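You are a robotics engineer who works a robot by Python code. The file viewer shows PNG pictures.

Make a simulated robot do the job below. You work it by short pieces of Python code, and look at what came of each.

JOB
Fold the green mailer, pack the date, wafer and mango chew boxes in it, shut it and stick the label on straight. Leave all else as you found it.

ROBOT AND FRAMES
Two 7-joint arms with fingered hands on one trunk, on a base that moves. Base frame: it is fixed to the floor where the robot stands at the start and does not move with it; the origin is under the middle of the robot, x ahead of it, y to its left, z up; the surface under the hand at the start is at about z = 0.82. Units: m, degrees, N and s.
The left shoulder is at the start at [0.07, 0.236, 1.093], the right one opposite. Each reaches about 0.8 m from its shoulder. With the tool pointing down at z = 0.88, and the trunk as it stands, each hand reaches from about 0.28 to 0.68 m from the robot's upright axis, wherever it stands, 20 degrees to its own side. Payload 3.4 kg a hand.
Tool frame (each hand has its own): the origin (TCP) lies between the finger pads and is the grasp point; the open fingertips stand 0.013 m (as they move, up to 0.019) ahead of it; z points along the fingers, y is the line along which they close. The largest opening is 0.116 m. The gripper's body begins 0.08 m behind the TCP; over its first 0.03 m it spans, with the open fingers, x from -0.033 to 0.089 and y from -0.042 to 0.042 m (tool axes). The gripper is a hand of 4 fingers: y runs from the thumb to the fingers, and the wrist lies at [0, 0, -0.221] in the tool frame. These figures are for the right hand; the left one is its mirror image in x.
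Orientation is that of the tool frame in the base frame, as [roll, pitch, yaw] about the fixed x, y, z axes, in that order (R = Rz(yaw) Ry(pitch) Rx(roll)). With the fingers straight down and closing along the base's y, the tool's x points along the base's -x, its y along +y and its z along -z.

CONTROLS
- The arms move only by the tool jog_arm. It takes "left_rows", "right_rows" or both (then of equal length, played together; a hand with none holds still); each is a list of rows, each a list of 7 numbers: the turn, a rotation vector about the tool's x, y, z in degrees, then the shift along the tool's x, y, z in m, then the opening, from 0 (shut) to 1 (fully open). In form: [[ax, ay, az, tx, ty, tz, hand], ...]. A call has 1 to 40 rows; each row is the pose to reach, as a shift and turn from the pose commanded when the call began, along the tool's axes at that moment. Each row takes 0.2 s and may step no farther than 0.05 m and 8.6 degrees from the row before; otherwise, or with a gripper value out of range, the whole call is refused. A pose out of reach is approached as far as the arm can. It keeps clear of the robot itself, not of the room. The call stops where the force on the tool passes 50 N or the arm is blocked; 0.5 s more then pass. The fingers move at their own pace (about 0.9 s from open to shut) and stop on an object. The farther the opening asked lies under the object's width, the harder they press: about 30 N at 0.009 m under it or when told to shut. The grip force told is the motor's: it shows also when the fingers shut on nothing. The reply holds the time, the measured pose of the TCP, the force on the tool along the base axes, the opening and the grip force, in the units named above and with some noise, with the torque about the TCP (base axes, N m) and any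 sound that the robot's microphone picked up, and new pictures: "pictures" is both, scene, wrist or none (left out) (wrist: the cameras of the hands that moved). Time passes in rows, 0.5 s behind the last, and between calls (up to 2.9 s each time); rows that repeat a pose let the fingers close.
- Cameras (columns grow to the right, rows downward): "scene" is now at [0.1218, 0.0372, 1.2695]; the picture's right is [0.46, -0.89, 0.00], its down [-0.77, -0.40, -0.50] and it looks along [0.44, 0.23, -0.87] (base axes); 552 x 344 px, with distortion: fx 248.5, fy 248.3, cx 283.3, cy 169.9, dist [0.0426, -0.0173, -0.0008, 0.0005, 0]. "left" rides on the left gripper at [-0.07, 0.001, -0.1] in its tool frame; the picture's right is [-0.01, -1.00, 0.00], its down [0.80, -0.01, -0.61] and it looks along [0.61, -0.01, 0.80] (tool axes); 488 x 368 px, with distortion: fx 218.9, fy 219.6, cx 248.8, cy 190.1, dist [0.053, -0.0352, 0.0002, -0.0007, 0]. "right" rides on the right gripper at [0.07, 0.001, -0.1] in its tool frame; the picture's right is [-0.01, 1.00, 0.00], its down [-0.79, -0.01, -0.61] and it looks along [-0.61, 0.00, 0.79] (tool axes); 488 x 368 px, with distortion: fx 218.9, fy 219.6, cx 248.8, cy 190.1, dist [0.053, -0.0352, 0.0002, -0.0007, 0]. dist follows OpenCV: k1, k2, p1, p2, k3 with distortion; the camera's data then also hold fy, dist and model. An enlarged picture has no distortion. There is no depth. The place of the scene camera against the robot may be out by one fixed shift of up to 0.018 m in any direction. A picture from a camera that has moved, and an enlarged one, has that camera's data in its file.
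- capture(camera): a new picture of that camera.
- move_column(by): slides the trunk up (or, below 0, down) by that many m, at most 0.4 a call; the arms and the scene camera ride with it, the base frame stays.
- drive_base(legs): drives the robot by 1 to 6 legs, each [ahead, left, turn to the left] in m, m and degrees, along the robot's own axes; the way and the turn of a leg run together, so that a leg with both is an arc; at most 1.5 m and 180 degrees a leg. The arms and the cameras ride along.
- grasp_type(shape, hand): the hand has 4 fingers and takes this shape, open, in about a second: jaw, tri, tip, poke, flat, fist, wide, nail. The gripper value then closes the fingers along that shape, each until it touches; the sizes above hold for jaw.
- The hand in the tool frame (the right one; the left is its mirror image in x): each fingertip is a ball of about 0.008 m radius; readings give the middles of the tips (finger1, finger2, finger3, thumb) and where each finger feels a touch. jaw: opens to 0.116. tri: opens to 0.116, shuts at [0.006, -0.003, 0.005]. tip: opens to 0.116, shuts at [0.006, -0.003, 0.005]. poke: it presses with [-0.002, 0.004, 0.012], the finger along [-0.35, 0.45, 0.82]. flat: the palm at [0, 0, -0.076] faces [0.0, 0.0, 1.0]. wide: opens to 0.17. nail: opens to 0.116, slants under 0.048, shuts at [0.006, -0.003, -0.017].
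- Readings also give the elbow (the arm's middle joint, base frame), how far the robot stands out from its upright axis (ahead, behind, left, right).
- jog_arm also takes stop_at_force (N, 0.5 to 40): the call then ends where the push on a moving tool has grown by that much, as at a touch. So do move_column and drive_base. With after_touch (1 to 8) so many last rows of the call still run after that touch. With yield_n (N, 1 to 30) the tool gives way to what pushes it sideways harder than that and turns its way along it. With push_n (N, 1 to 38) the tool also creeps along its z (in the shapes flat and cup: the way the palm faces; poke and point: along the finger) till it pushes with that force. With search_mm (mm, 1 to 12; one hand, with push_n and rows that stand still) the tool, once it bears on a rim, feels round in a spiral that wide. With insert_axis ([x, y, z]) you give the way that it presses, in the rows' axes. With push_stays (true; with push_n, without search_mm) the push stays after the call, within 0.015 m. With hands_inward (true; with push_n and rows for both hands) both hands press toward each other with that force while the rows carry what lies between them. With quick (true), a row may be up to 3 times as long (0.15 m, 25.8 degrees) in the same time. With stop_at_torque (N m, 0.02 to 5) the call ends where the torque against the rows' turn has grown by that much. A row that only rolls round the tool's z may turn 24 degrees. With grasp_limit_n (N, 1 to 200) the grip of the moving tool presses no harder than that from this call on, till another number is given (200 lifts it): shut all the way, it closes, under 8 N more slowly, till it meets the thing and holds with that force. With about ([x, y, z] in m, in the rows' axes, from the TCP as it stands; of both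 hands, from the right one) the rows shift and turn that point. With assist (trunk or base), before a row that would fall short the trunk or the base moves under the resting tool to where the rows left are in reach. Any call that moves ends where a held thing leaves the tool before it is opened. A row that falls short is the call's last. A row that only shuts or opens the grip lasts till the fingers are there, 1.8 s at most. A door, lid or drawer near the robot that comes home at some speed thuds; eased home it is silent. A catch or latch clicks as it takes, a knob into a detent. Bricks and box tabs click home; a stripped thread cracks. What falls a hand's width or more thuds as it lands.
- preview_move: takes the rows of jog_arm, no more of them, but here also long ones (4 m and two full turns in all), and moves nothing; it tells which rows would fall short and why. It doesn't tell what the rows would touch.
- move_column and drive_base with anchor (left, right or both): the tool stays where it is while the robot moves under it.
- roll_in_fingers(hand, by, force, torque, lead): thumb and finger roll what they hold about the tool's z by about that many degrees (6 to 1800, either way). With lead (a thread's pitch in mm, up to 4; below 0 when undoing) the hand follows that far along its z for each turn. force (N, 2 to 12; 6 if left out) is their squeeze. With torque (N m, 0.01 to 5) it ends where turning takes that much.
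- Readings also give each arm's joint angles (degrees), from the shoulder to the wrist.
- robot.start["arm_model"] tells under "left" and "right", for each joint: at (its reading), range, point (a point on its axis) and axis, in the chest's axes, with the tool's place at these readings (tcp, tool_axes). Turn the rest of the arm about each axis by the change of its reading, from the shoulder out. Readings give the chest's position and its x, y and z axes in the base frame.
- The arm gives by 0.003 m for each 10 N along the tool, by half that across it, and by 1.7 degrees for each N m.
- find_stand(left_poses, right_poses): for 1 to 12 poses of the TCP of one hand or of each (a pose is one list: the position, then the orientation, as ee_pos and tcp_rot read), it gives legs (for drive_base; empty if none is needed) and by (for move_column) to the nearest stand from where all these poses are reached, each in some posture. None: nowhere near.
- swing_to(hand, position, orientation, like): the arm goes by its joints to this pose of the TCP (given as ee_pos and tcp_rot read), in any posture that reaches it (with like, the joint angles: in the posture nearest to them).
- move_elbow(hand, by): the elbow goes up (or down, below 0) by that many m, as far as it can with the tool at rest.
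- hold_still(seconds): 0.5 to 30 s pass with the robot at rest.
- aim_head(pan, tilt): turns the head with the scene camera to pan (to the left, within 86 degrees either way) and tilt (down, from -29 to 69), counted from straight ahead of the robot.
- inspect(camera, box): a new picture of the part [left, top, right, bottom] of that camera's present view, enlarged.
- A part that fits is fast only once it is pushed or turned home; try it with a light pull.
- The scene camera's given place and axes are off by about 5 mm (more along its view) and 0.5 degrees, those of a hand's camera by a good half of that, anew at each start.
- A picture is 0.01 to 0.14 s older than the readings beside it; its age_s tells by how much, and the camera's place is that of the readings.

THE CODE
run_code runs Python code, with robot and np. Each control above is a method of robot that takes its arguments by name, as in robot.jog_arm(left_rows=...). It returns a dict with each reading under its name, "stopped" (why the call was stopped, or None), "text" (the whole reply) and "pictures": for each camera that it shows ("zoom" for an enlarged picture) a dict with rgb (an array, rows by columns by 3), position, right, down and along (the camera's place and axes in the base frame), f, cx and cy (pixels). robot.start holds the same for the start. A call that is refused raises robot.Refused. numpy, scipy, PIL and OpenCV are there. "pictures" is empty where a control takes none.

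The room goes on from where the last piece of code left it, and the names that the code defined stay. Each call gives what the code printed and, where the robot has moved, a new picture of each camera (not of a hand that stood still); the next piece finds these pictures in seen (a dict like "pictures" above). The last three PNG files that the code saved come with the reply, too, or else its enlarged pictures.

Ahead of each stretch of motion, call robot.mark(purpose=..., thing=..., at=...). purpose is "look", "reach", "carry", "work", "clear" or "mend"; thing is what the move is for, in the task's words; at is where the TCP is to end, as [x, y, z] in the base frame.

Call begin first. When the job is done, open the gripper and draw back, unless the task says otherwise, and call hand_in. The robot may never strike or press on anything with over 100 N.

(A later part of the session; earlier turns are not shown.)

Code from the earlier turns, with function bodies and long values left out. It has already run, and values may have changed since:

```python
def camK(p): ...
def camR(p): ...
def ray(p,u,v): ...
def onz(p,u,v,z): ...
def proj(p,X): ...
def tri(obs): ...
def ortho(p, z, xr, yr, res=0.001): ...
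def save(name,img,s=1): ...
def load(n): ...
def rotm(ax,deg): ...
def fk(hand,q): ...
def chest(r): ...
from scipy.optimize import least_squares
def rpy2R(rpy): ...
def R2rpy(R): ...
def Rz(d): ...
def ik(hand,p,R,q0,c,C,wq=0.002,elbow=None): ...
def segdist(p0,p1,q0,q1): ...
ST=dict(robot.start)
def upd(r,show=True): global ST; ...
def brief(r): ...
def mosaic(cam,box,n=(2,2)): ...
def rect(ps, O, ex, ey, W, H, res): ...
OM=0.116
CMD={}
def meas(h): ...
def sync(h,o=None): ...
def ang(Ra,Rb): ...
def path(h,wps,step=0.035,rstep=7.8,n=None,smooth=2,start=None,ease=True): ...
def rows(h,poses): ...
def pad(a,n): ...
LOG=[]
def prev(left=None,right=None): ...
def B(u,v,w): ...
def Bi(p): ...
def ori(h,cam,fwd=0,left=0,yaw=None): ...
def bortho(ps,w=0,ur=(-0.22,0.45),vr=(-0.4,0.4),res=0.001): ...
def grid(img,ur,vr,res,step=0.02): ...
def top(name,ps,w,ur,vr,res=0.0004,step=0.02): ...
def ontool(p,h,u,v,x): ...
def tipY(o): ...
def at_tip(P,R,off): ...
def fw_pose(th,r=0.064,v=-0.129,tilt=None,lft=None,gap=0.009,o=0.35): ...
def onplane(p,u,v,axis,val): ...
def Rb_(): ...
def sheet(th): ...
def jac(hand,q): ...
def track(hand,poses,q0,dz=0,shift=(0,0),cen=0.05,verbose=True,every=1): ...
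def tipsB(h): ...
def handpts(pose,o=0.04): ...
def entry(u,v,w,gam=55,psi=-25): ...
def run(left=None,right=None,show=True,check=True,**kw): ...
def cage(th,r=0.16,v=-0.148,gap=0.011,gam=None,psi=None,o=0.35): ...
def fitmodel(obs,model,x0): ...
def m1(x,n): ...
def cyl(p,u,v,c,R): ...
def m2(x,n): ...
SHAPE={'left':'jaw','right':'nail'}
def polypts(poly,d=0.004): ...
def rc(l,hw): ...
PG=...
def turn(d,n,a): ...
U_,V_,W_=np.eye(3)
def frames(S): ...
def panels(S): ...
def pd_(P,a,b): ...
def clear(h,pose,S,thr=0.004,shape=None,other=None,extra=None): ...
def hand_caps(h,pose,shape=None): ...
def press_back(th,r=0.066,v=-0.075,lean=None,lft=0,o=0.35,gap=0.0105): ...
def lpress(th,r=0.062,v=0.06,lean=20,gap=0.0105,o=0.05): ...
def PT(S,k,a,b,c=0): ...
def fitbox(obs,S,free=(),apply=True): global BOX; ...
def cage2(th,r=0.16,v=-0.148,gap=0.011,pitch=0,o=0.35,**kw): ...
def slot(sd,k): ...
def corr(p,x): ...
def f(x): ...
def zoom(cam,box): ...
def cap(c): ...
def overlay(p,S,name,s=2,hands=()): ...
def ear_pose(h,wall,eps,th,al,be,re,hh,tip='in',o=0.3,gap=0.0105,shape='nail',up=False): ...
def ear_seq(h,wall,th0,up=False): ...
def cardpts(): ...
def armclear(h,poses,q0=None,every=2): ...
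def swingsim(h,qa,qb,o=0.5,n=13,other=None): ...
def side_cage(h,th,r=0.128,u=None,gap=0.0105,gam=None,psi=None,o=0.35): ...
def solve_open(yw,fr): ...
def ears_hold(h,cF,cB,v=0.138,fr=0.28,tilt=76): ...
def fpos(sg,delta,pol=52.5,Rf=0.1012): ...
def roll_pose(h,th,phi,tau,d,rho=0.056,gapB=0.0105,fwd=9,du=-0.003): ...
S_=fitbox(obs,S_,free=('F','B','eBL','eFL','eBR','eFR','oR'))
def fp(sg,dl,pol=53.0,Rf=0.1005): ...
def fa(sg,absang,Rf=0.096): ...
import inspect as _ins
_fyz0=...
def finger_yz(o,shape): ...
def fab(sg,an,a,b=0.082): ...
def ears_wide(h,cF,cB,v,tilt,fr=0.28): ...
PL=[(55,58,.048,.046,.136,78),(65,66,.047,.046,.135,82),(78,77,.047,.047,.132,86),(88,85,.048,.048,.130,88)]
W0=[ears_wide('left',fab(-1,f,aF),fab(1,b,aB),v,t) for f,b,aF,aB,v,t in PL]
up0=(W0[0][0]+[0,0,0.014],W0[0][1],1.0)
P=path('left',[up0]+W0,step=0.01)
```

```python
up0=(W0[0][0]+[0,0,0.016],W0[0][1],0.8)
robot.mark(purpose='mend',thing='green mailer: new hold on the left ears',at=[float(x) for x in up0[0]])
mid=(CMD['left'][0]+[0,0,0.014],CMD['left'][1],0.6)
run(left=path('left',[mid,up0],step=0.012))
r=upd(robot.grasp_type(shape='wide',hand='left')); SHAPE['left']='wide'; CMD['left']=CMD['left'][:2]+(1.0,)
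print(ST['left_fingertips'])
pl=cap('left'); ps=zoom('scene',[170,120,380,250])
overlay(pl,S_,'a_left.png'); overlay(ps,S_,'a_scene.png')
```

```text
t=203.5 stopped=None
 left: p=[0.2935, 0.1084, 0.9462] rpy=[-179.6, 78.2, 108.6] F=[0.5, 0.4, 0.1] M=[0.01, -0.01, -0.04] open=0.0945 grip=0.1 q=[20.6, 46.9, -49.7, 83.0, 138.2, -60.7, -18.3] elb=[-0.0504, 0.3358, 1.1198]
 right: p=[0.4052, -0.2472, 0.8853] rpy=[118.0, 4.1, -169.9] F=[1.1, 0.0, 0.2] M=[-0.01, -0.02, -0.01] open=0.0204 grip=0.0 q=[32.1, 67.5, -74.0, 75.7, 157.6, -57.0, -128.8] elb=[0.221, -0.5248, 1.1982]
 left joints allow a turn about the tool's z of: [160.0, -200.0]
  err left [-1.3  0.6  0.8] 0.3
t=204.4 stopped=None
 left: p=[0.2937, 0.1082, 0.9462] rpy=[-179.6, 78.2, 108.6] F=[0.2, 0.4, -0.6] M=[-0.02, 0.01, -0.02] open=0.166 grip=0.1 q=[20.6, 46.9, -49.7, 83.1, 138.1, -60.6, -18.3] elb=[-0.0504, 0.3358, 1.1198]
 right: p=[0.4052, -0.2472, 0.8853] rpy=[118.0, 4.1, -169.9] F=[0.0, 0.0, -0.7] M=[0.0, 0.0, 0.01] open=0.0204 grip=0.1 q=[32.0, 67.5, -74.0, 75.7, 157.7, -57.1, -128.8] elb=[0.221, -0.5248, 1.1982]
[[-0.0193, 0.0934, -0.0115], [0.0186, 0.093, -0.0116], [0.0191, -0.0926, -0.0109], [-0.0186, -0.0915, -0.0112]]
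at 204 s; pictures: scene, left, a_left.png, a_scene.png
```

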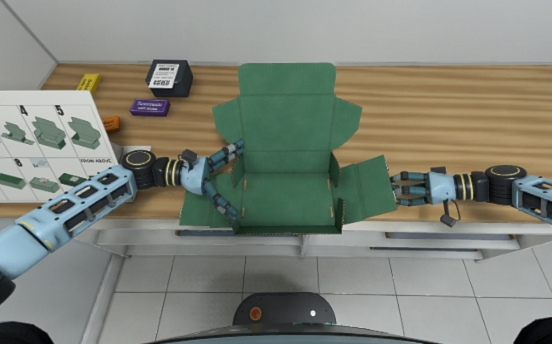

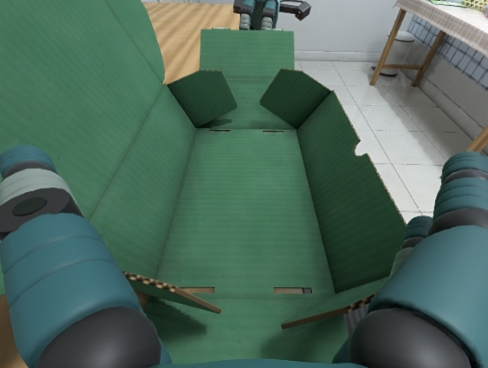

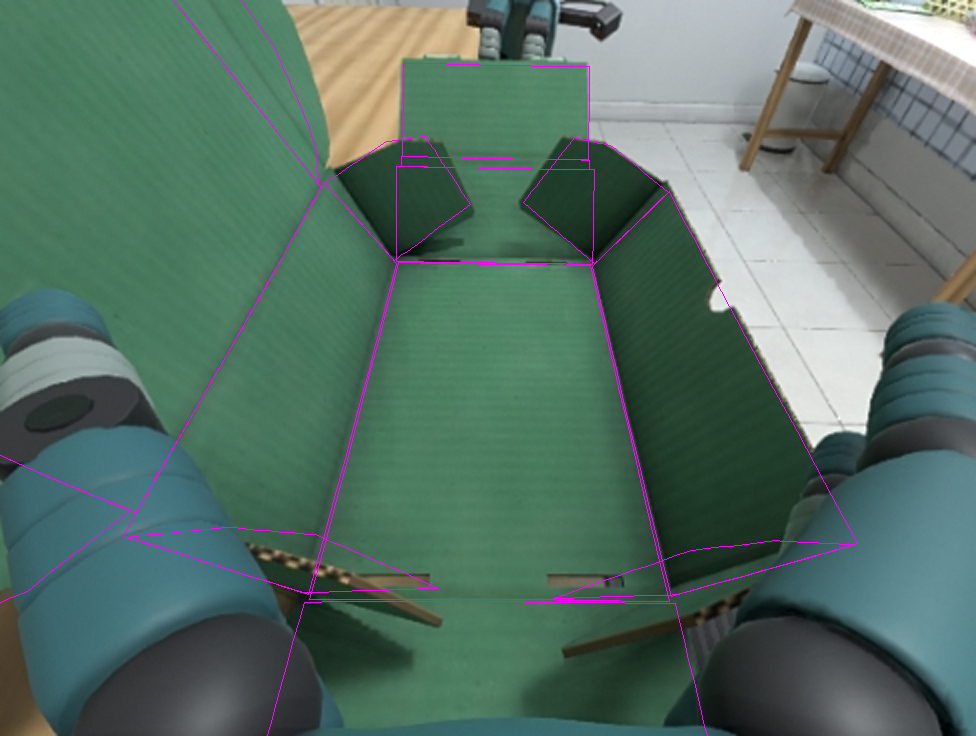

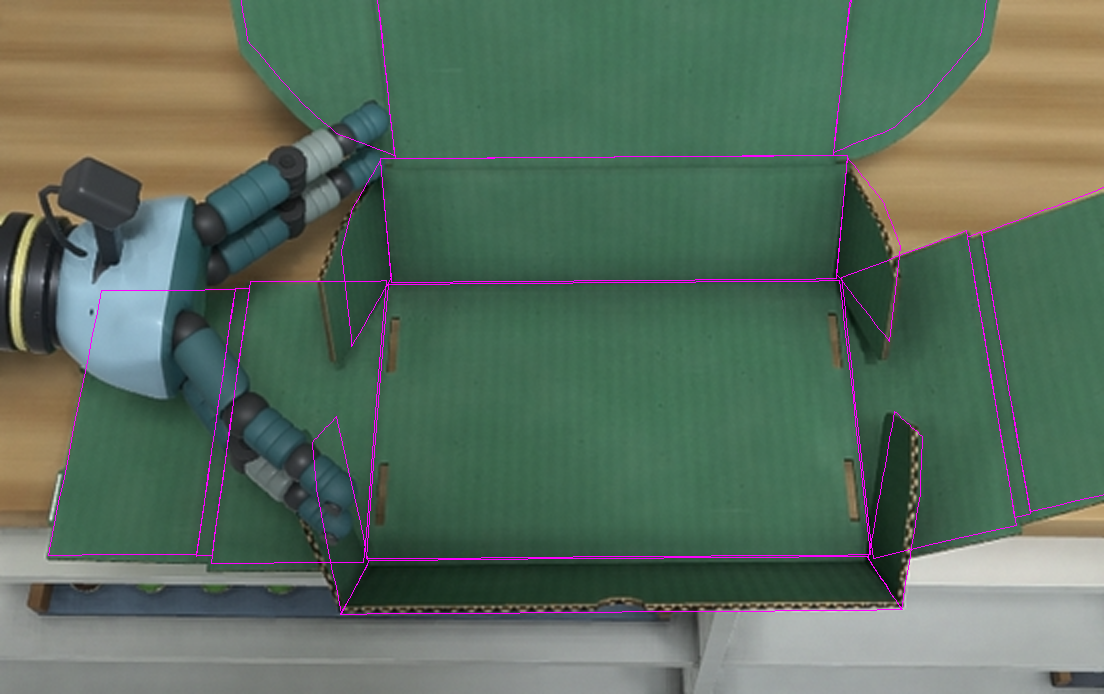

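```python
obs=[(pl,('eBL',0.077,0.005,0),441,623,2),(pl,('eFL',0.077,0.005,0),564,653,2),(pl,('eBR',0.077,0.005,0),472,213,2),(pl,('eFR',0.077,0.005,0),520,206,2),
(pl,('eBR',0.077,0.061,0),441,143,2),(pl,('eFR',0.077,0.061,0),564,137,2),(pl,('F',0.077,-0.127,0),667,182,2),(pl,('base',0.08,-0.129,0.0015),397,261,2),(pl,('base',-0.08,-0.129,0.0015),593,264,2),
(ps,('eBL',0.077,0.005,0),335,362,2),(ps,('eBL',0.077,0.061,0),322,280,2),(ps,('F',0.077,0.127,0),343,612,2),(ps,('F',0.077,-0.127,0),902,605,2),(ps,('eBR',0.077,0.005,0),885,357,2),(ps,('eFR',0.077,0.005,0),891,413,2),
(ps,slot('L',0),396,318,2),(ps,slot('L',3),380,524,2),(ps,slot('R',0),832,314,2),(ps,slot('R',3),855,519,2)]
S_=fitbox(obs,S_,free=('F','B','eFL','eBL','eFR','eBR'))
# finger axis of the wide shape, from the scene picture (upper back finger lies in the plane x=-0.019 of the tool)
p,R=meas('left')
def ontool(pic,u,v,x,s=2):
    o,w=ray(pic,(u+0.5)/s-0.5,(v+0.5)/s-0.5); o=R.T@(o-p); w=R.T@w; return o+w*(x-o[0])/w[0]
for uv in [(373,117),(343,139),(287,165),(208,218),(335,490),(303,461),(247,411),(187,330)]: print(uv,ontool(ps,*uv,-0.019).round(4))
```

```text
shift [-0.0012 -0.0003  0.149 ] {'F': np.float64(57.9), 'B': np.float64(64.8), 'eFL': np.float64(67.3), 'eBL': np.float64(74.9), 'eFR': np.float64(81.7), 'eBR': np.float64(79.9)} res [ 4.3  0.5  0.4 -0.1  2.7  0.3  0.4  0.   0.2  0.2  2.   1.3 -0.4  2.8  0.9 -0.3 -0.9 -0.4 -0.1 -0.7 -0.4 -3.2 -0.8 -1.5  0.7 -1.   0.4 -0.1  0.4 -1.2 -0.6
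 -1.  -0.2 -0.9  1.  -1.2  0.9 -0.8]
{'o': array([0.3287, 0.0066, 0.82  ]), 'yaw': 18.4247442237344}
(373, 117) [-0.019   0.0936 -0.0135]
(343, 139) [-0.019   0.079  -0.0264]
(287, 165) [-0.019   0.0612 -0.0503]
(208, 218) [-0.019   0.0288 -0.0813]
(335, 490) [-0.019  -0.0937 -0.0145]
(303, 461) [-0.019  -0.0822 -0.0285]
(247, 411) [-0.019  -0.062  -0.0534]
(187, 330) [-0.019  -0.0271 -0.0824]
at 204 s; pictures: none, as the robot has not moved
```

```python
def finger_yz(o,shape):
    if shape!='wide': return _fyz0(o,shape)
    y=0.008+o*0.17/2; z=np.interp(y,[0.066,0.080,0.093],[0.005,-0.002,-0.0115])
    m=np.array([0.028,-0.082]); t=np.array([y,z]); d=np.linalg.norm(t-m); e=(t-m)/d
    x=(0.045**2-0.052**2+d*d)/(2*d)
    return m,m+e*x+np.array([e[1],-e[0]])*np.sqrt(max(0.045**2-x*x,0)),t
def ear_contact(h,pose,S,k):
    p,R,o=pose; kk=1 if h=='right' else -1; m,kn,tp=finger_yz(o,'wide')
    sy=np.sign((Rb_().T@R[:,1])[0])*(1 if k[1]=='B' else -1)
    t=Bi(p+R@np.array([-kk*0.019,sy*tp[0],tp[1]])); n_=Bi(p+R@np.array([-kk*0.019,sy*kn[0],kn[1]])); f=(n_-t)/np.linalg.norm(n_-t)
    a0=PT(S,k,0,0.076); e=PT(S,k,0.053,0.073)-a0; e/=np.linalg.norm(e); n=np.cross(e,f); n/=np.linalg.norm(n); n*=np.sign(n[2])
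    a,s,d=np.linalg.solve(np.array([e,-f,n]).T,t-a0); inw=frames(S)[k][3]
    return a,s,d-0.0015*abs(n@inw),-n@inw
def ears_top(h,S,aF,aB,s,tilt,rad=0.0085):
    sd='L' if h=='left' else 'R'; sv=1 if h=='left' else -1; k=1 if h=='right' else -1; t=np.radians(tilt)
    def pose(x):
        e=np.array([np.cos(x[3]),0,np.sin(x[3])]); upv=np.cross(e,V_)
        z=-sv*V_*np.sin(t)-upv*np.cos(t); xx=(upv*np.sin(t)-sv*V_*np.cos(t))*k
        return (B(*x[:3]),Rb_()@np.array([xx,np.cross(z,xx),z]).T,float(x[4]))
    def f(x):
        F=ear_contact(h,pose(x),S,'eF'+sd); Bk=ear_contact(h,pose(x),S,'eB'+sd)
        return np.array([F[0]-aF,Bk[0]-aB,F[2]-rad,Bk[2]-rad,(F[1]+Bk[1])/2-s])*1000
    r=least_squares(f,[0,sv*0.12,0.11,0,0.6],bounds=([-1,-1,-1,-1,0],[1,1,1,1,1]),x_scale=[.01,.01,.01,.1,.1]); P=pose(r.x)
    print(r.x.round(4),'F',np.round(ear_contact(h,P,S,'eF'+sd),3),'B',np.round(ear_contact(h,P,S,'eB'+sd),3)); return P
def SS(**k): return dict(S_,**k)
E0=ears_top('left',SS(),.046,.045,.020,74)
E1=ears_top('left',SS(F=67,B=70,eFL=72,eBL=78),.046,.046,.019,79)
E2=ears_top('left',SS(F=78,B=77,eFL=79,eBL=83),.047,.047,.018,85)
E3=ears_top('left',SS(F=88,B=85,eFL=84,eBL=87),.048,.048,.018,88)
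print(Bi(CMD['left'][0]))
```

```text
[-0.0088  0.1108  0.105   0.0169  1.    ] F [0.046 0.024 0.008 0.102] B [0.045 0.015 0.008 0.003]
[-0.0039  0.1172  0.11    0.0054  0.7926] F [ 0.046  0.022  0.008 -0.099] B [ 0.046  0.016  0.008 -0.104]
[0.0006 0.1189 0.11   0.0082 0.5089] F [ 0.047  0.02   0.008 -0.111] B [ 0.047  0.016  0.008 -0.109]
[0.0021 0.1181 0.1052 0.032  0.2712] F [ 0.048  0.02   0.009 -0.018] B [ 0.048  0.016  0.009 -0.062]
[-0.0001  0.1067  0.1254]
at 204 s; pictures: none, as the robot has not moved
```

```python
E0=ears_top('left',SS(),.044,.044,.020,75)
E1=ears_top('left',SS(F=69,B=71,eFL=73,eBL=79),.045,.045,.019,82)
robot.mark(purpose='work',thing='green mailer: draw front and back walls upright by the left ears',at=[float(x) for x in E1[0]])
P=path('left',[(E0[0]+[0,0,0.003],E0[1],1.0)],step=0.008)
P+=path('left',[E1],start=P[-1],n=6)
r=run(left=P)
print(ST['left_fingertips'], finger_yz(E1[2],'wide')[2], {k:v for k,v in ST.items() if 'left' in k and 'touch' in k})
pl=cap('left'); ps=zoom('scene',[170,120,380,250]); S1=SS(F=69,B=71,eFL=73,eBL=79)
overlay(pl,S1,'a_left.png'); overlay(ps,S1,'a_scene.png')
```

```text
[-0.009   0.1116  0.1051  0.0187  1.    ] F [0.045 0.022 0.008 0.122] B [0.045 0.015 0.008 0.026]
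[-0.0029  0.1182  0.1106  0.0041  0.7672] F [ 0.045  0.021  0.008 -0.064] B [ 0.045  0.017  0.008 -0.064]
t=207.0 stopped=None
 left: p=[0.2869, 0.1176, 0.9317] rpy=[176.8, 82.2, 104.9] F=[-0.6, 0.5, -0.1] M=[0.01, 0.03, -0.02] open=0.1303 grip=0.0 q=[18.6, 43.8, -47.5, 76.0, 140.8, -66.4, -24.7] elb=[-0.0521, 0.3238, 1.1106]
 right: p=[0.4052, -0.2472, 0.8852] rpy=[118.0, 4.1, -169.9] F=[-0.3, 0.3, 0.0] M=[0.0, -0.02, -0.02] open=0.0204 grip=0.0 q=[32.1, 67.5, -74.0, 75.7, 157.6, -57.0, -128.8] elb=[0.221, -0.5248, 1.1982]
 left joints allow a turn about the tool's z of: [160.0, -210.0]
  err left [-1.6 -0.3  1.1] 0.5
[[-0.0185, 0.0705, 0.0009], [0.0183, 0.071, 0.0009], [0.0185, -0.0715, 0.0018], [-0.019, -0.0726, 0.0009]] [0.0732 0.0014] {'left_touch': [None, [0.0257, 0.0471, -0.0114], [0.0266, -0.0498, -0.0218], None]}
at 207 s; pictures: scene, left, a_left.png, a_scene.png
```

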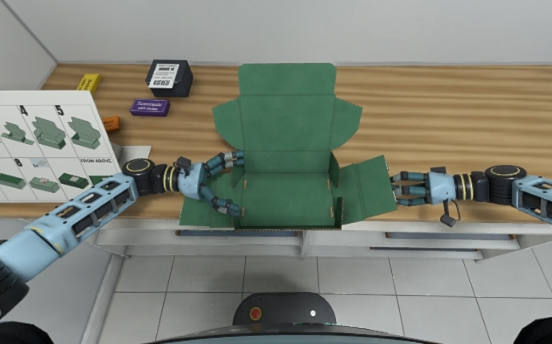

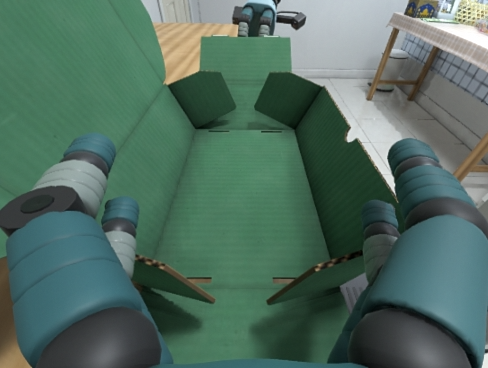

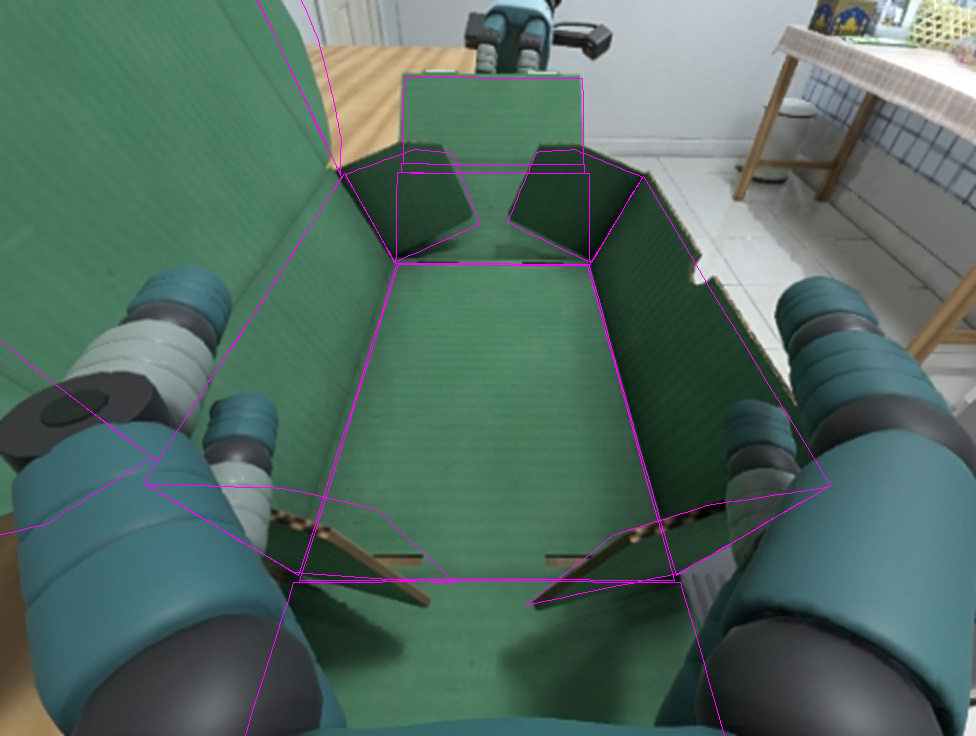

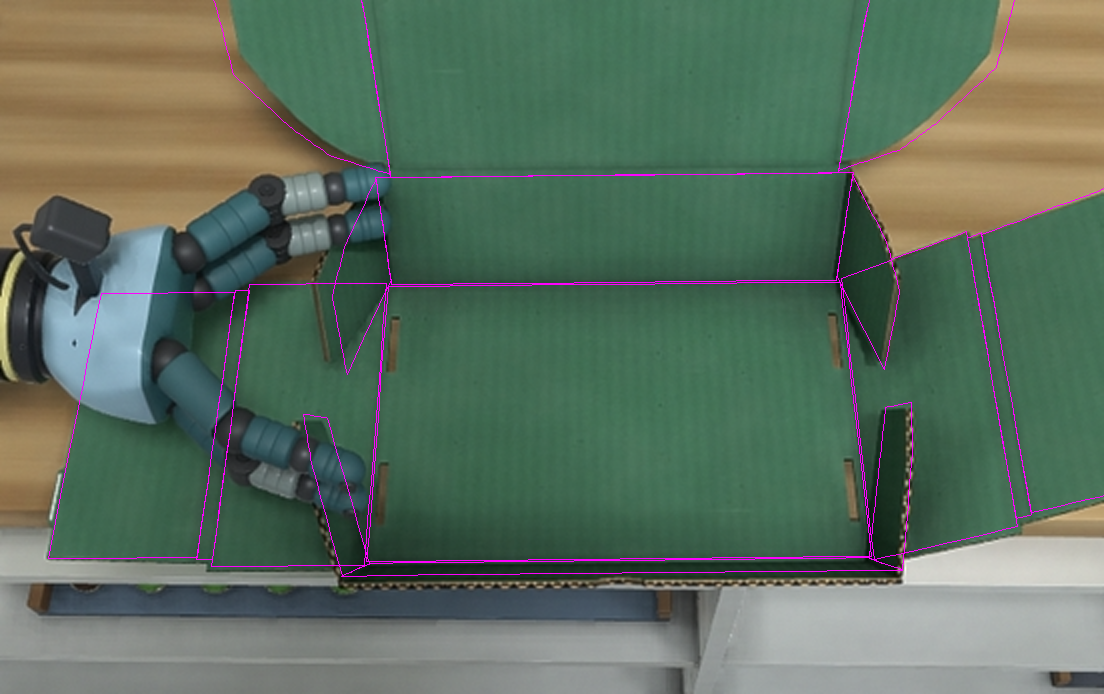

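```python
E1b=ears_top('left',SS(F=73,B=73,eFL=74,eBL=75),.045,.045,.021,86,rad=0.007)
E2=ears_top('left',SS(F=80,B=78,eFL=79,eBL=80),.046,.046,.021,89,rad=0.007)
robot.mark(purpose='work',thing='green mailer: draw front and back walls upright by the left ears',at=[float(x) for x in E2[0]])
P=path('left',[E1b,E2],step=0.004,rstep=3,n=7); armclear('left',P)
r=run(left=P)
print(ST['left_fingertips'], finger_yz(E2[2],'wide')[2], {k:v for k,v in r.items() if 'left' in k and 'touch' in k})
pl=cap('left'); ps=zoom('scene',[170,120,380,250]); S1=SS(F=80,B=78,eFL=79,eBL=80)
overlay(pl,S1,'a_left.png'); overlay(ps,S1,'a_scene.png')
```

```text
[-0.0002  0.1214  0.1096  0.0009  0.7013] F [ 0.045  0.021  0.007 -0.029] B [ 0.045  0.021  0.007 -0.027]
[0.0013 0.119  0.1084 0.0104 0.48  ] F [ 0.046  0.021  0.007 -0.042] B [ 0.046  0.021  0.007 -0.049]
card clearance [57, 51, 46, 46, 46]
t=209.1 stopped=None
 left: p=[0.2919, 0.1195, 0.9295] rpy=[145.5, 88.9, 73.8] F=[1.1, 2.7, 7.5] M=[0.09, 0.23, -0.09] open=0.0643 grip=0.1 q=[19.0, 38.2, -45.7, 66.5, 144.3, -74.1, -29.9] elb=[-0.0393, 0.3069, 1.0945]
 right: p=[0.4054, -0.2472, 0.8852] rpy=[118.0, 4.1, -169.9] F=[-0.4, -0.7, -0.6] M=[0.02, 0.03, 0.01] open=0.0204 grip=0.1 q=[32.1, 67.5, -74.0, 75.7, 157.6, -57.0, -128.8] elb=[0.221, -0.5248, 1.1982]
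 left_touch: [None, [0.0263, 0.048, -0.0226], [0.0254, -0.0456, -0.0191], None]
 left joints allow a turn about the tool's z of: [150.0, -210.0]
  err left [-0.4 -0.4  1.1] 0.2
[[-0.0187, 0.0367, 0.0047], [0.0186, 0.0382, 0.0053], [0.0191, -0.0368, 0.005], [-0.0195, -0.0438, 0.005]] [0.0488 0.005 ] {'left_touch': [None, [0.0263, 0.048, -0.0226], [0.0254, -0.0456, -0.0191], None]}
at 209 s; pictures: scene, left, a_left.png, a_scene.png
```

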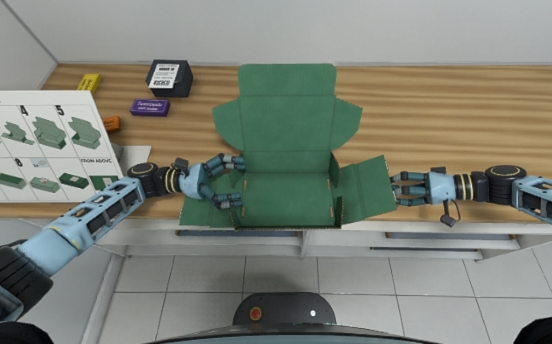

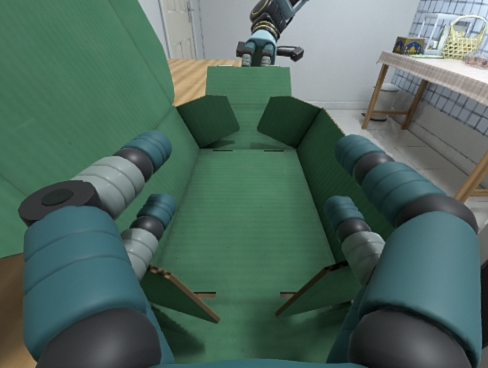

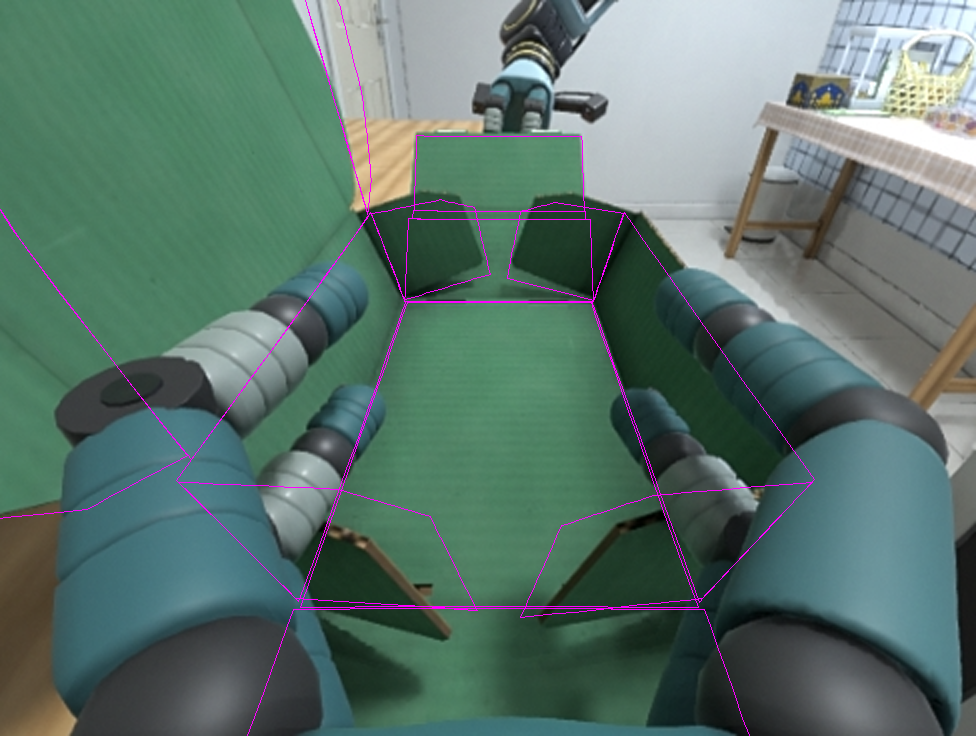

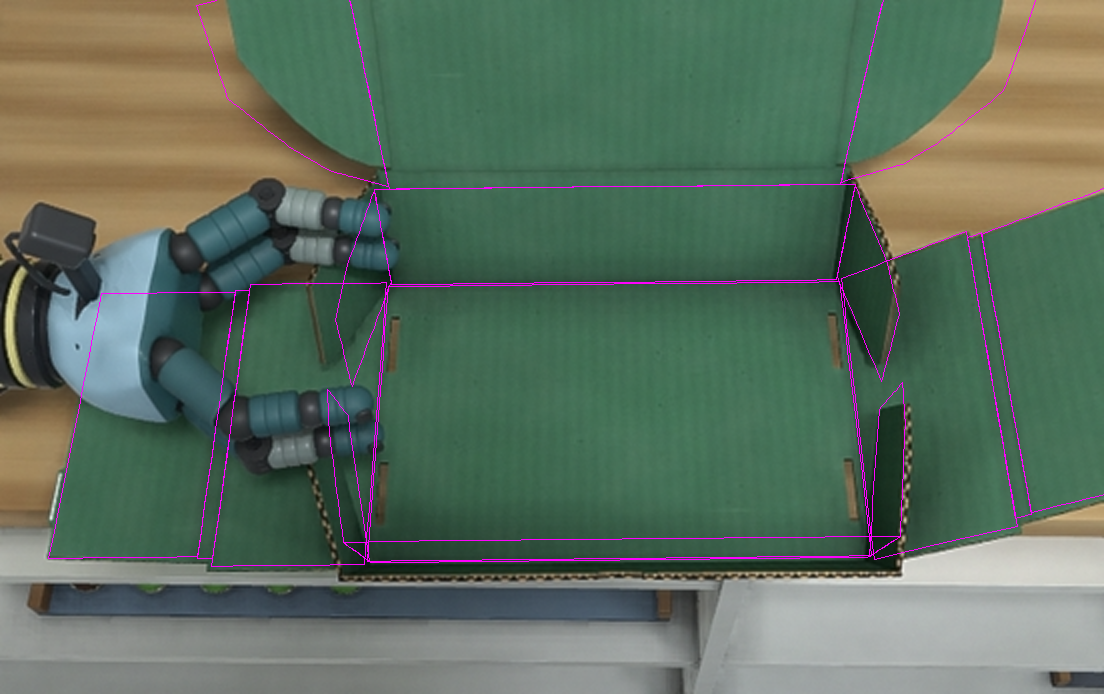

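```python
print(LOG[-1]['text']); print(LOG[-2]['text'][:1500]); print([round(x[2],3) for x in P])
print([k for k in LOG[-1].keys()])
```

```text
clock: 209.1
left_ee_pos: [0.2919, 0.1195, 0.9295]
left_tcp_rot: [145.5, 88.9, 73.8]
left_ft_force: [1.1, 2.7, 7.5]
left_moment: [0.09, 0.23, -0.09]
left_opening: 0.0643
left_grip_force: 0.1
left_shape: wide
left_fingertips: [[-0.0187, 0.0367, 0.0047], [0.0186, 0.0382, 0.0053], [0.0191, -0.0368, 0.005], [-0.0195, -0.0438, 0.005]]
left_touch: [-, [0.0263, 0.048, -0.0226], [0.0254, -0.0456, -0.0191], -]
left_joint angles: [19.0, 38.2, -45.7, 66.5, 144.3, -74.1, -29.9]
left_elbow: [-0.0393, 0.3069, 1.0945]
right_ee_pos: [0.4054, -0.2472, 0.8852]
right_tcp_rot: [118.0, 4.1, -169.9]
right_ft_force: [-0.4, -0.7, -0.6]
right_moment: [0.02, 0.03, 0.01]
right_opening: 0.0204
right_grip_force: 0.1
right_shape: jaw
right_fingertips: [[0.0196, 0.0178, 0.0037], [-0.0196, 0.0176, 0.004], [-0.0191, -0.0173, 0.0043], [0.0197, -0.0181, 0.0057]]
right_joint angles: [32.1, 67.5, -74.0, 75.7, 157.6, -57.0, -128.8]
right_elbow: [0.221, -0.5248, 1.1982]
left joints allow a turn about the tool's z of: [150.0, -210.0]
trunk travel left (down, up): [-0.811, 0.129]
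robot x, y, heading: [-0.068, -0.1169, 18.6]
stands out: [0.483, 0.263, 0.462, 0.542]
chest position: [-0.0667, -0.1146, 1.304]
chest axes: [[0.9482, 0.3175, -0.0021], [-0.3175, 0.9482, 0.0006], [0.0022, 0.0001, 1.0]]
head pan, tilt: [0.0, 60.0]
clock: 207.0
left_ee_pos: [0.2869, 0.1176, 0.9317]
left_tcp_rot: [176.8, 82.2, 104.9]
left_ft_force: [-0.6, 0.5, -0.1]
left_moment: [0.01, 0.03, -0.02]
left_opening: 0.1303
left_grip_force: 0.0
left_shape: wide
left_fingertips: [[-0.0185, 0.0705, 0.0009], [0.0183, 0.071, 0.0009], [0.0185, -0.0715, 0.0018], [-0.019, -0.0726, 0.0009]]
left_joint angles: [18.6, 43.8, -47.5, 76.0, 140.8, -66.4, -24.7]
left_elbow: [-0.0521, 0.3238, 1.1106]
right_ee_pos: [0.4052, -0.2472, 0.8852]
right_tcp_rot: [118.0, 4.1, -169.9]
right_ft_force: [-0.3, 0.3, 0.0]
right_moment: [0.0, -0.02, -0.02]
right_opening: 0.0204
right_grip_force: 0.0
right_shape: jaw
right_fingertips: [[0.0196, 0.0178, 0.0037], [-0.0196, 0.0176, 0.004], [-0.0191, -0.0173, 0.0043], [0.0197, -0.0181, 0.0057]]
right_joint angles: [32.1, 67.5, -74.0, 75.7, 157.6, -57.0, -128.8]
right_elbow: [0.221, -0.5248, 1.1982]
left joints allow a turn about the tool's z of: [160.0, -210.0]
trunk travel left (down, up): [-0.811, 0.129]
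robot x, y, heading: [-0.068, -0.1169, 18.6]
stands out: [0.492, 0.263, 0.484, 0.542]
chest position: [-0.067, -0.1146, 1.3039]
chest axes: [[0.9482, 0.3176, -0.0019], [-0.3176, 0.9482, 0.0005], [0.002, 0.0001, 1.0]]
head pan, tilt: [0.0, 60.0]
[0.762, 0.745, 0.721, 0.684, 0.58, 0.505, 0.48]
['stopped', 'text', 'clock', 'left_ee_pos', 'left_tcp_rot', 'left_ft_force', 'left_moment', 'left_opening', 'left_grip_force', 'left_shape', 'left_fingertips', 'left_touch', 'left_joint angles', 'left_elbow', 'right_ee_pos', 'right_tcp_rot', 'right_ft_force', 'right_moment', 'right_opening', 'right_grip_force', 'right_shape', 'right_fingertips', 'right_joint angles', 'right_elbow', "left joints allow a turn about the tool's z of", 'trunk travel left (down, up)', 'robot x, y, heading', 'stands out', 'chest position', 'chest axes', 'head pan, tilt', 'pictures']
at 209 s; pictures: none, as the robot has not moved
```

```python
obs=[(pl,('eBL',0.075,0.005,0),449,636,2),(pl,('eFL',0.075,0.005,0),543,622,2),(pl,('eBR',0.077,0.005,0),483,263,2),(pl,('eFR',0.077,0.005,0),512,263,2),
(pl,('eBR',0.077,0.061,0),459,196,2),(pl,('eFR',0.077,0.061,0),537,196,2),(pl,('F',0.077,-0.127,0),639,212,2),(pl,('base',0.08,-0.129,0.0015),405,298,2),(pl,('base',-0.08,-0.129,0.0015),593,300,2),
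(ps,('eBL',0.077,0.005,0),325,365,2),(ps,('eBL',0.077,0.061,0),310,287,2),(ps,('F',0.077,0.127,0),340,577,2),(ps,('F',0.077,-0.127,0),899,572,2),(ps,('eBR',0.077,0.005,0),885,367,2),(ps,('eFR',0.077,0.061,0),908,405,2),
(ps,slot('L',0),396,318,2),(ps,slot('L',3),380,524,2),(ps,slot('R',0),832,314,2),(ps,slot('R',3),855,519,2)]
S1=fitbox(obs,SS(F=70,B=70),free=('F','B','eFL','eBL','eFR','eBR'),apply=False)
def touchB(h,r=None):
    r=r or LOG[-1]; p,R=meas(h); T=r.get(h+'_touch') or [None]*4
    return [None if t is None else Bi(p+R@np.array(t)) for t in T]
def FM(h):
    F=Rb_().T@np.array(ST[h+'_ft_force']); M=Rb_().T@np.array(ST[h+'_moment']); return F.round(1),M.round(2)
def inpanel(S,k,X):
    o,d,e,n,g=frames(S)[k]; return np.array([(X-o)@d,(X-o)@e,(X-o)@n]).round(4)
T=touchB('left'); print(T,FM('left'))
print(inpanel(S1,'eBL',T[1]),inpanel(S1,'eFL',T[2]))
print(tipsB('left').round(4), Bi(meas('left')[0]).round(4))
```

```text
shift [-0.0006  0.0005 -0.1149] {'F': np.float64(69.5), 'B': np.float64(69.3), 'eFL': np.float64(74.1), 'eBL': np.float64(70.5), 'eFR': np.float64(82.1), 'eBR': np.float64(79.3)} res [-0.5  0.   1.7 -0.5  1.3 -0.8  0.7  0.2 -0.1 -0.2  1.8  0.6  1.7  2.7  1.2  1.2 -0.5  0.5  0.2  1.2 -0.  -0.2 -0.  -1.5  1.  -1.3 -0.1 -0.1  0.2 -1.5 -0.9
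 -0.8 -0.7 -0.8  0.6 -0.7  0.3 -0.3]
[None, array([0.0491, 0.1416, 0.0841]), array([-0.0445,  0.1383,  0.0839]), None] (array([1.9, 2.2, 7.5]), array([ 0.16,  0.19, -0.09]))
[0.0604 0.0655 0.0059] [0.0636 0.0639 0.0063]
[[ 0.0373  0.1136  0.1285]
 [ 0.0392  0.1136  0.0912]
 [-0.0358  0.1141  0.0899]
 [-0.0432  0.1135  0.1284]] [0.0008 0.1187 0.1095]
at 209 s; pictures: none, as the robot has not moved
```

```python
ANC=dict(S=dict(S1),pose=CMD['left'],y=0.0468)
def arc_pose(F,B_,eF,eB,dwF=0,dwB=0,dy=0,anc=None):
    anc=anc or ANC; S0=anc['S']; S2=dict(S0,F=F,B=B_,eFL=eF,eBL=eB); p,R,o=anc['pose']
    dF=PT(S2,'eFL',0.0675,0.075)-PT(S0,'eFL',0.0675,0.075)+[0,0,dwF]; dB=PT(S2,'eBL',0.0645,0.0765)-PT(S0,'eBL',0.0645,0.0765)+[0,0,dwB]
    cF=np.array([-anc['y'],0,0])+dF; cB=np.array([anc['y'],0,0])+dB; e=cB-cF; yw=np.hypot(e[0],e[2])/2
    roll=np.degrees(np.arctan2(e[2],e[0])); R2=Rb_()@rotm([0,1,0],-roll)@Rb_().T@R
    off=np.array([0.019,0,-0.02]); c=p+R@off+Rb_()@((dF+dB)/2)
    return (c-R2@off,R2,float(o+2*(yw-anc['y']+dy)/0.75/0.17))
def look2(S,name=''):
    global pl,ps
    pl=cap('left'); ps=zoom('scene',[170,120,380,250]); overlay(pl,S,'a_left.png'); overlay(ps,S,'a_scene.png')
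def loads():
    F,M=FM('left'); T=touchB('left'); print('F',F,'M',M,'touch',[None if t is None else t.round(4).tolist() for t in T],'tips y',[t[1] for t in ST['left_fingertips']])
A1=arc_pose(75,75,78,75,dwF=0.0007,dwB=-0.001); print(Bi(A1[0]),A1[2],CMD['left'][2])
robot.mark(purpose='work',thing='green mailer: draw front and back walls upright by the left ears',at=[float(x) for x in A1[0]])
r=run(left=path('left',[A1],n=3,ease=False)); loads(); look2(dict(S1,F=75,B=75,eFL=78,eBL=75))
```

```text
[0.0013 0.1144 0.105 ] 0.32024552836029085 0.48002051486699476
t=210.8 stopped=None
 left: p=[0.2921, 0.1158, 0.9286] rpy=[-178.5, 88.9, 109.9] F=[-0.3, 2.0, 11.4] M=[0.25, 0.16, -0.01] open=0.0534 grip=0.1 q=[19.1, 37.6, -45.9, 66.4, 144.0, -73.5, -29.1] elb=[-0.0364, 0.305, 1.0961]
 right: p=[0.4047, -0.2473, 0.8854] rpy=[118.0, 4.1, -169.9] F=[0.2, 0.3, -0.4] M=[0.01, 0.0, 0.02] open=0.0204 grip=0.2 q=[32.1, 67.4, -74.0, 75.5, 157.6, -57.1, -128.7] elb=[0.219, -0.5209, 1.1957]
 left_touch: [None, [0.0257, 0.045, -0.024], [0.0247, -0.0438, -0.0206], None]
 left joints allow a turn about the tool's z of: [150.0, -210.0]
  err left [-1.6  0.3  3.6] 0.4
F [ 0.3  2.  11.4] M [ 0.29  0.07 -0.01] touch [None, [0.0448, 0.1396, 0.0833], [-0.044, 0.1362, 0.0843], None] tips y [0.0356, 0.0333, -0.0322, -0.0366]
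at 211 s; pictures: scene, left, a_left.png, a_scene.png
```

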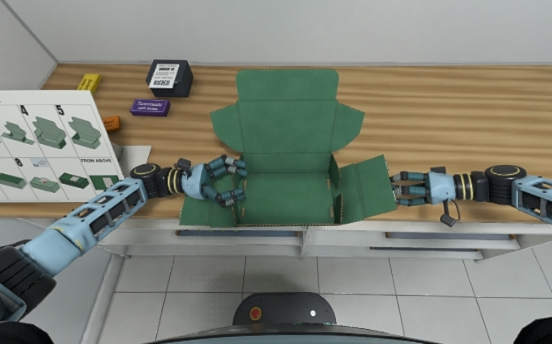

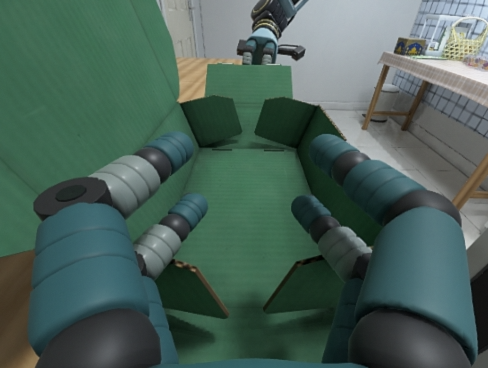

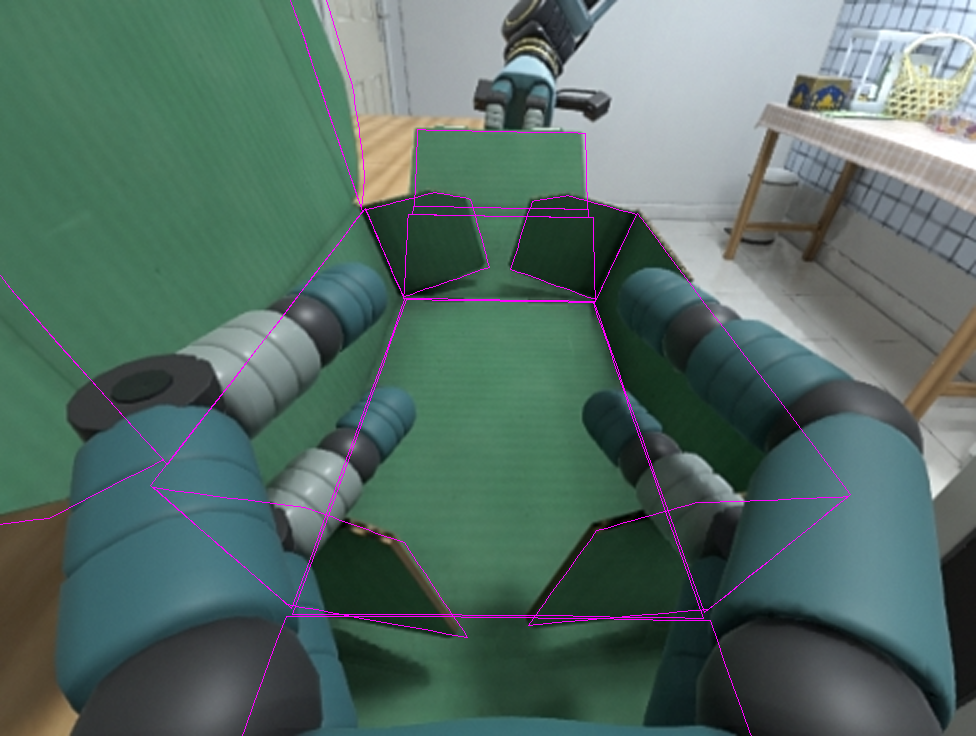

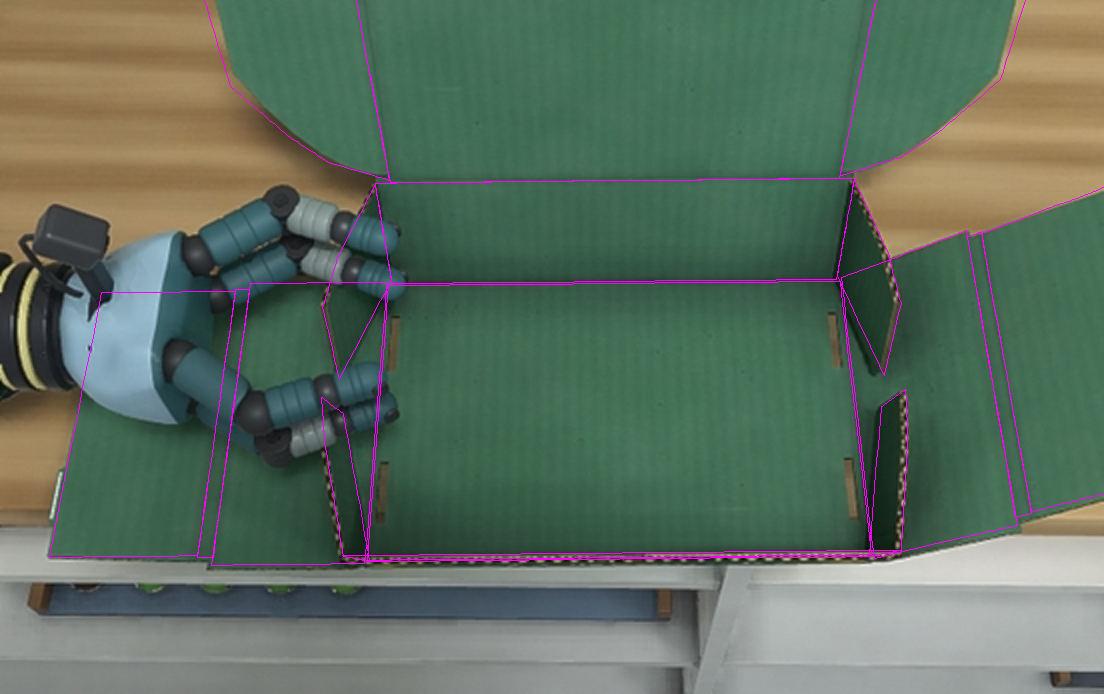

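```python
c=robot.capture(camera='left'); print(c['text'][:600])
p,R=meas('left')
for uv in [(395,412),(607,413)]: print(ontool(pl,*uv,0.019).round(4))
for uv in [(355,290),(652,293)]: print(ontool(pl,*uv,-0.019).round(4))
S1=dict(S1,F=75,B=75,eFL=78,eBL=75)
for a in [(42,0,62,.036,0.066,.017),(55,0,60,.036,0.066,.013),(70,0,56,.038,0.066,.0115),(88,0,50,.042,0.066,0.0105)]:
    q=roll_pose('right',*a); print(a,Bi(q[0]).round(3),clear('right',q,dict(S1,oR=a[0],iR=a[1])))
```

```text
taken
[0.019  0.0334 0.0063]
[ 0.019  -0.0318  0.0072]
[-0.019   0.0397  0.0109]
[-0.019  -0.0382  0.0118]
(42, 0, 62, 0.036, 0.066, 0.017) [-0.004 -0.267  0.077] f1dist/iR:0.3 f2dist/iR:3.6
(55, 0, 60, 0.036, 0.066, 0.013) [-0.004 -0.241  0.106] f1dist/iR:-1.0 f1tip/iR:2.3 f2dist/iR:2.6
(70, 0, 56, 0.038, 0.066, 0.0115) [-0.004 -0.208  0.128] f1dist/iR:-0.3 f1tip/iR:0.3 f2tip/iR:3.8 f2dist/iR:3.9
(88, 0, 50, 0.042, 0.066, 0.0105) [-0.004 -0.163  0.141] f1tip/iR:-1.2 f1dist/iR:0.9 f2tip/iR:3.2
at 211 s; pictures: none, as the robot has not moved
```

```python
RP=lambda *a,**k: roll_pose('right',*a,**k)
Wr=[RP(42,0,62,.036,0.064,.017),RP(55,0,60,.036,0.066,.014),RP(70,0,56,.038,0.068,.012),RP(87,0,50,.042,0.068,0.011)]
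Pr=path('right',Wr,step=0.014)
A2=arc_pose(80,79.5,82,79,dwF=0.0012,dwB=-0.0003)
Pl=[CMD['left']]*(len(Pr)-3)+path('left',[A2],n=3,ease=False)
print(len(Pr),A2[2])
robot.mark(purpose='work',thing='green mailer: raise the right side wall against the ears',at=[float(x) for x in Pr[-1][0]])
r=run(left=Pl,right=Pr); loads(); print(FM('right'),touchB('right'))
S1=dict(S1,F=80,B=79.5,eFL=82,eBL=79,oR=87,eFR=89,eBR=89); look2(S1)
```

```text
11 0.19173623517045274
t=213.8 stopped=None
 left: p=[0.2947, 0.1104, 0.928] rpy=[149.8, 88.9, 78.3] F=[1.5, 1.7, 21.8] M=[0.44, 0.26, -0.05] open=0.0323 grip=0.1 q=[19.1, 37.0, -45.9, 66.4, 143.8, -73.1, -29.5] elb=[-0.0361, 0.303, 1.0899]
 right: p=[0.3741, -0.1537, 0.9636] rpy=[129.5, 5.7, -168.7] F=[0.2, -1.2, -0.2] M=[0.01, 0.01, 0.04] open=0.0257 grip=0.1 q=[38.6, 74.4, -69.6, 110.0, 121.2, -37.9, -83.6] elb=[0.2194, -0.5371, 1.2294]
 left_touch: [None, [0.025, 0.0432, -0.0237], [0.0247, -0.0413, -0.0207], None]
 right_touch: [[0.0233, 0.0241, 0.0138], None, None, None]
 left joints allow a turn about the tool's z of: [150.0, -210.0]
 right joints allow a turn about the tool's z of: [260.0, -90.0]
  err left [-0.5 -0.9  6.1] 0.3
  err right [-3.6 -1.3  1.3] 0.3
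F [ 2.   1.1 21.8] M [ 0.5   0.11 -0.05] touch [None, [0.044, 0.1333, 0.0838], [-0.0405, 0.1302, 0.0832], None] tips y [0.0241, 0.0301, -0.0283, -0.0258]
(array([-0.2, -1.2, -0.2]), array([0.01, 0.01, 0.04])) [array([-0.0283, -0.1377,  0.1511]), None, None, None]
at 214 s; pictures: scene, right, left, a_left.png, a_scene.png
```

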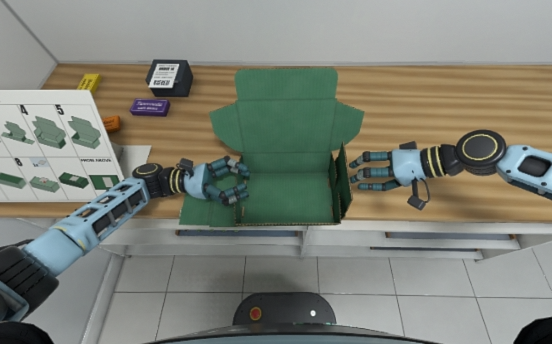

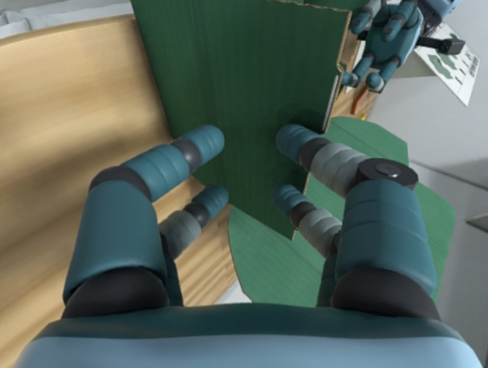

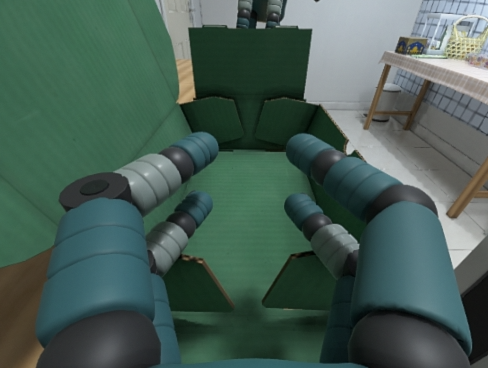

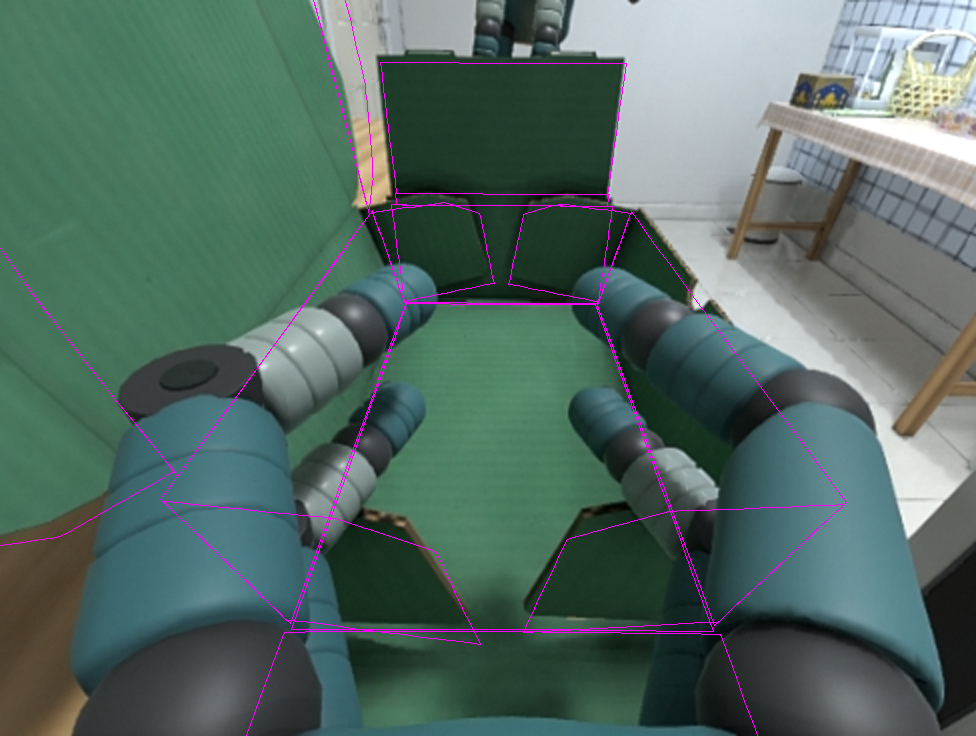

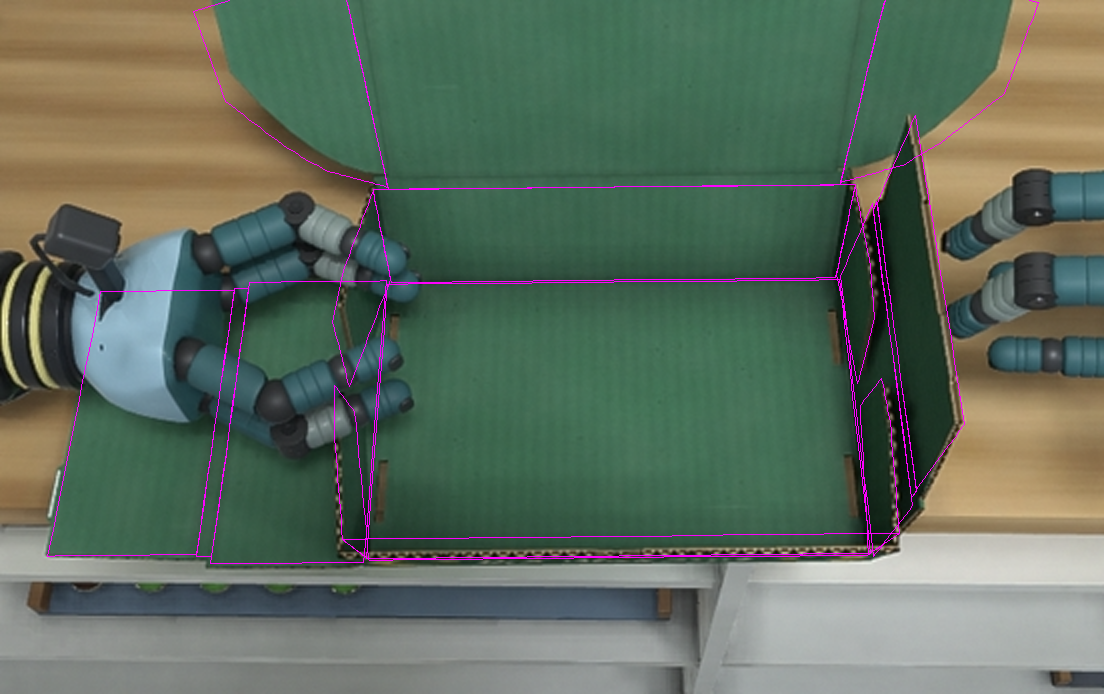

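```python
z1=zoom('left',[120,180,250,330]); z2=zoom('left',[250,180,380,330]); z3=zoom('left',[170,70,330,170])
save('a1.png',np.hstack([z1['rgb'],z2['rgb']]),1.5); save('a2.png',z3['rgb'],2)
z4=zoom('scene',[195,150,265,220]); save('a3.png',z4['rgb'],2)
print(ST['left_fingertips'])
```

```text
[[-0.0189, 0.0241, 0.0047], [0.0197, 0.0301, 0.0072], [0.0193, -0.0283, 0.0059], [-0.019, -0.0258, 0.0057]]
at 214 s; pictures: a1.png, a2.png, a3.png
```

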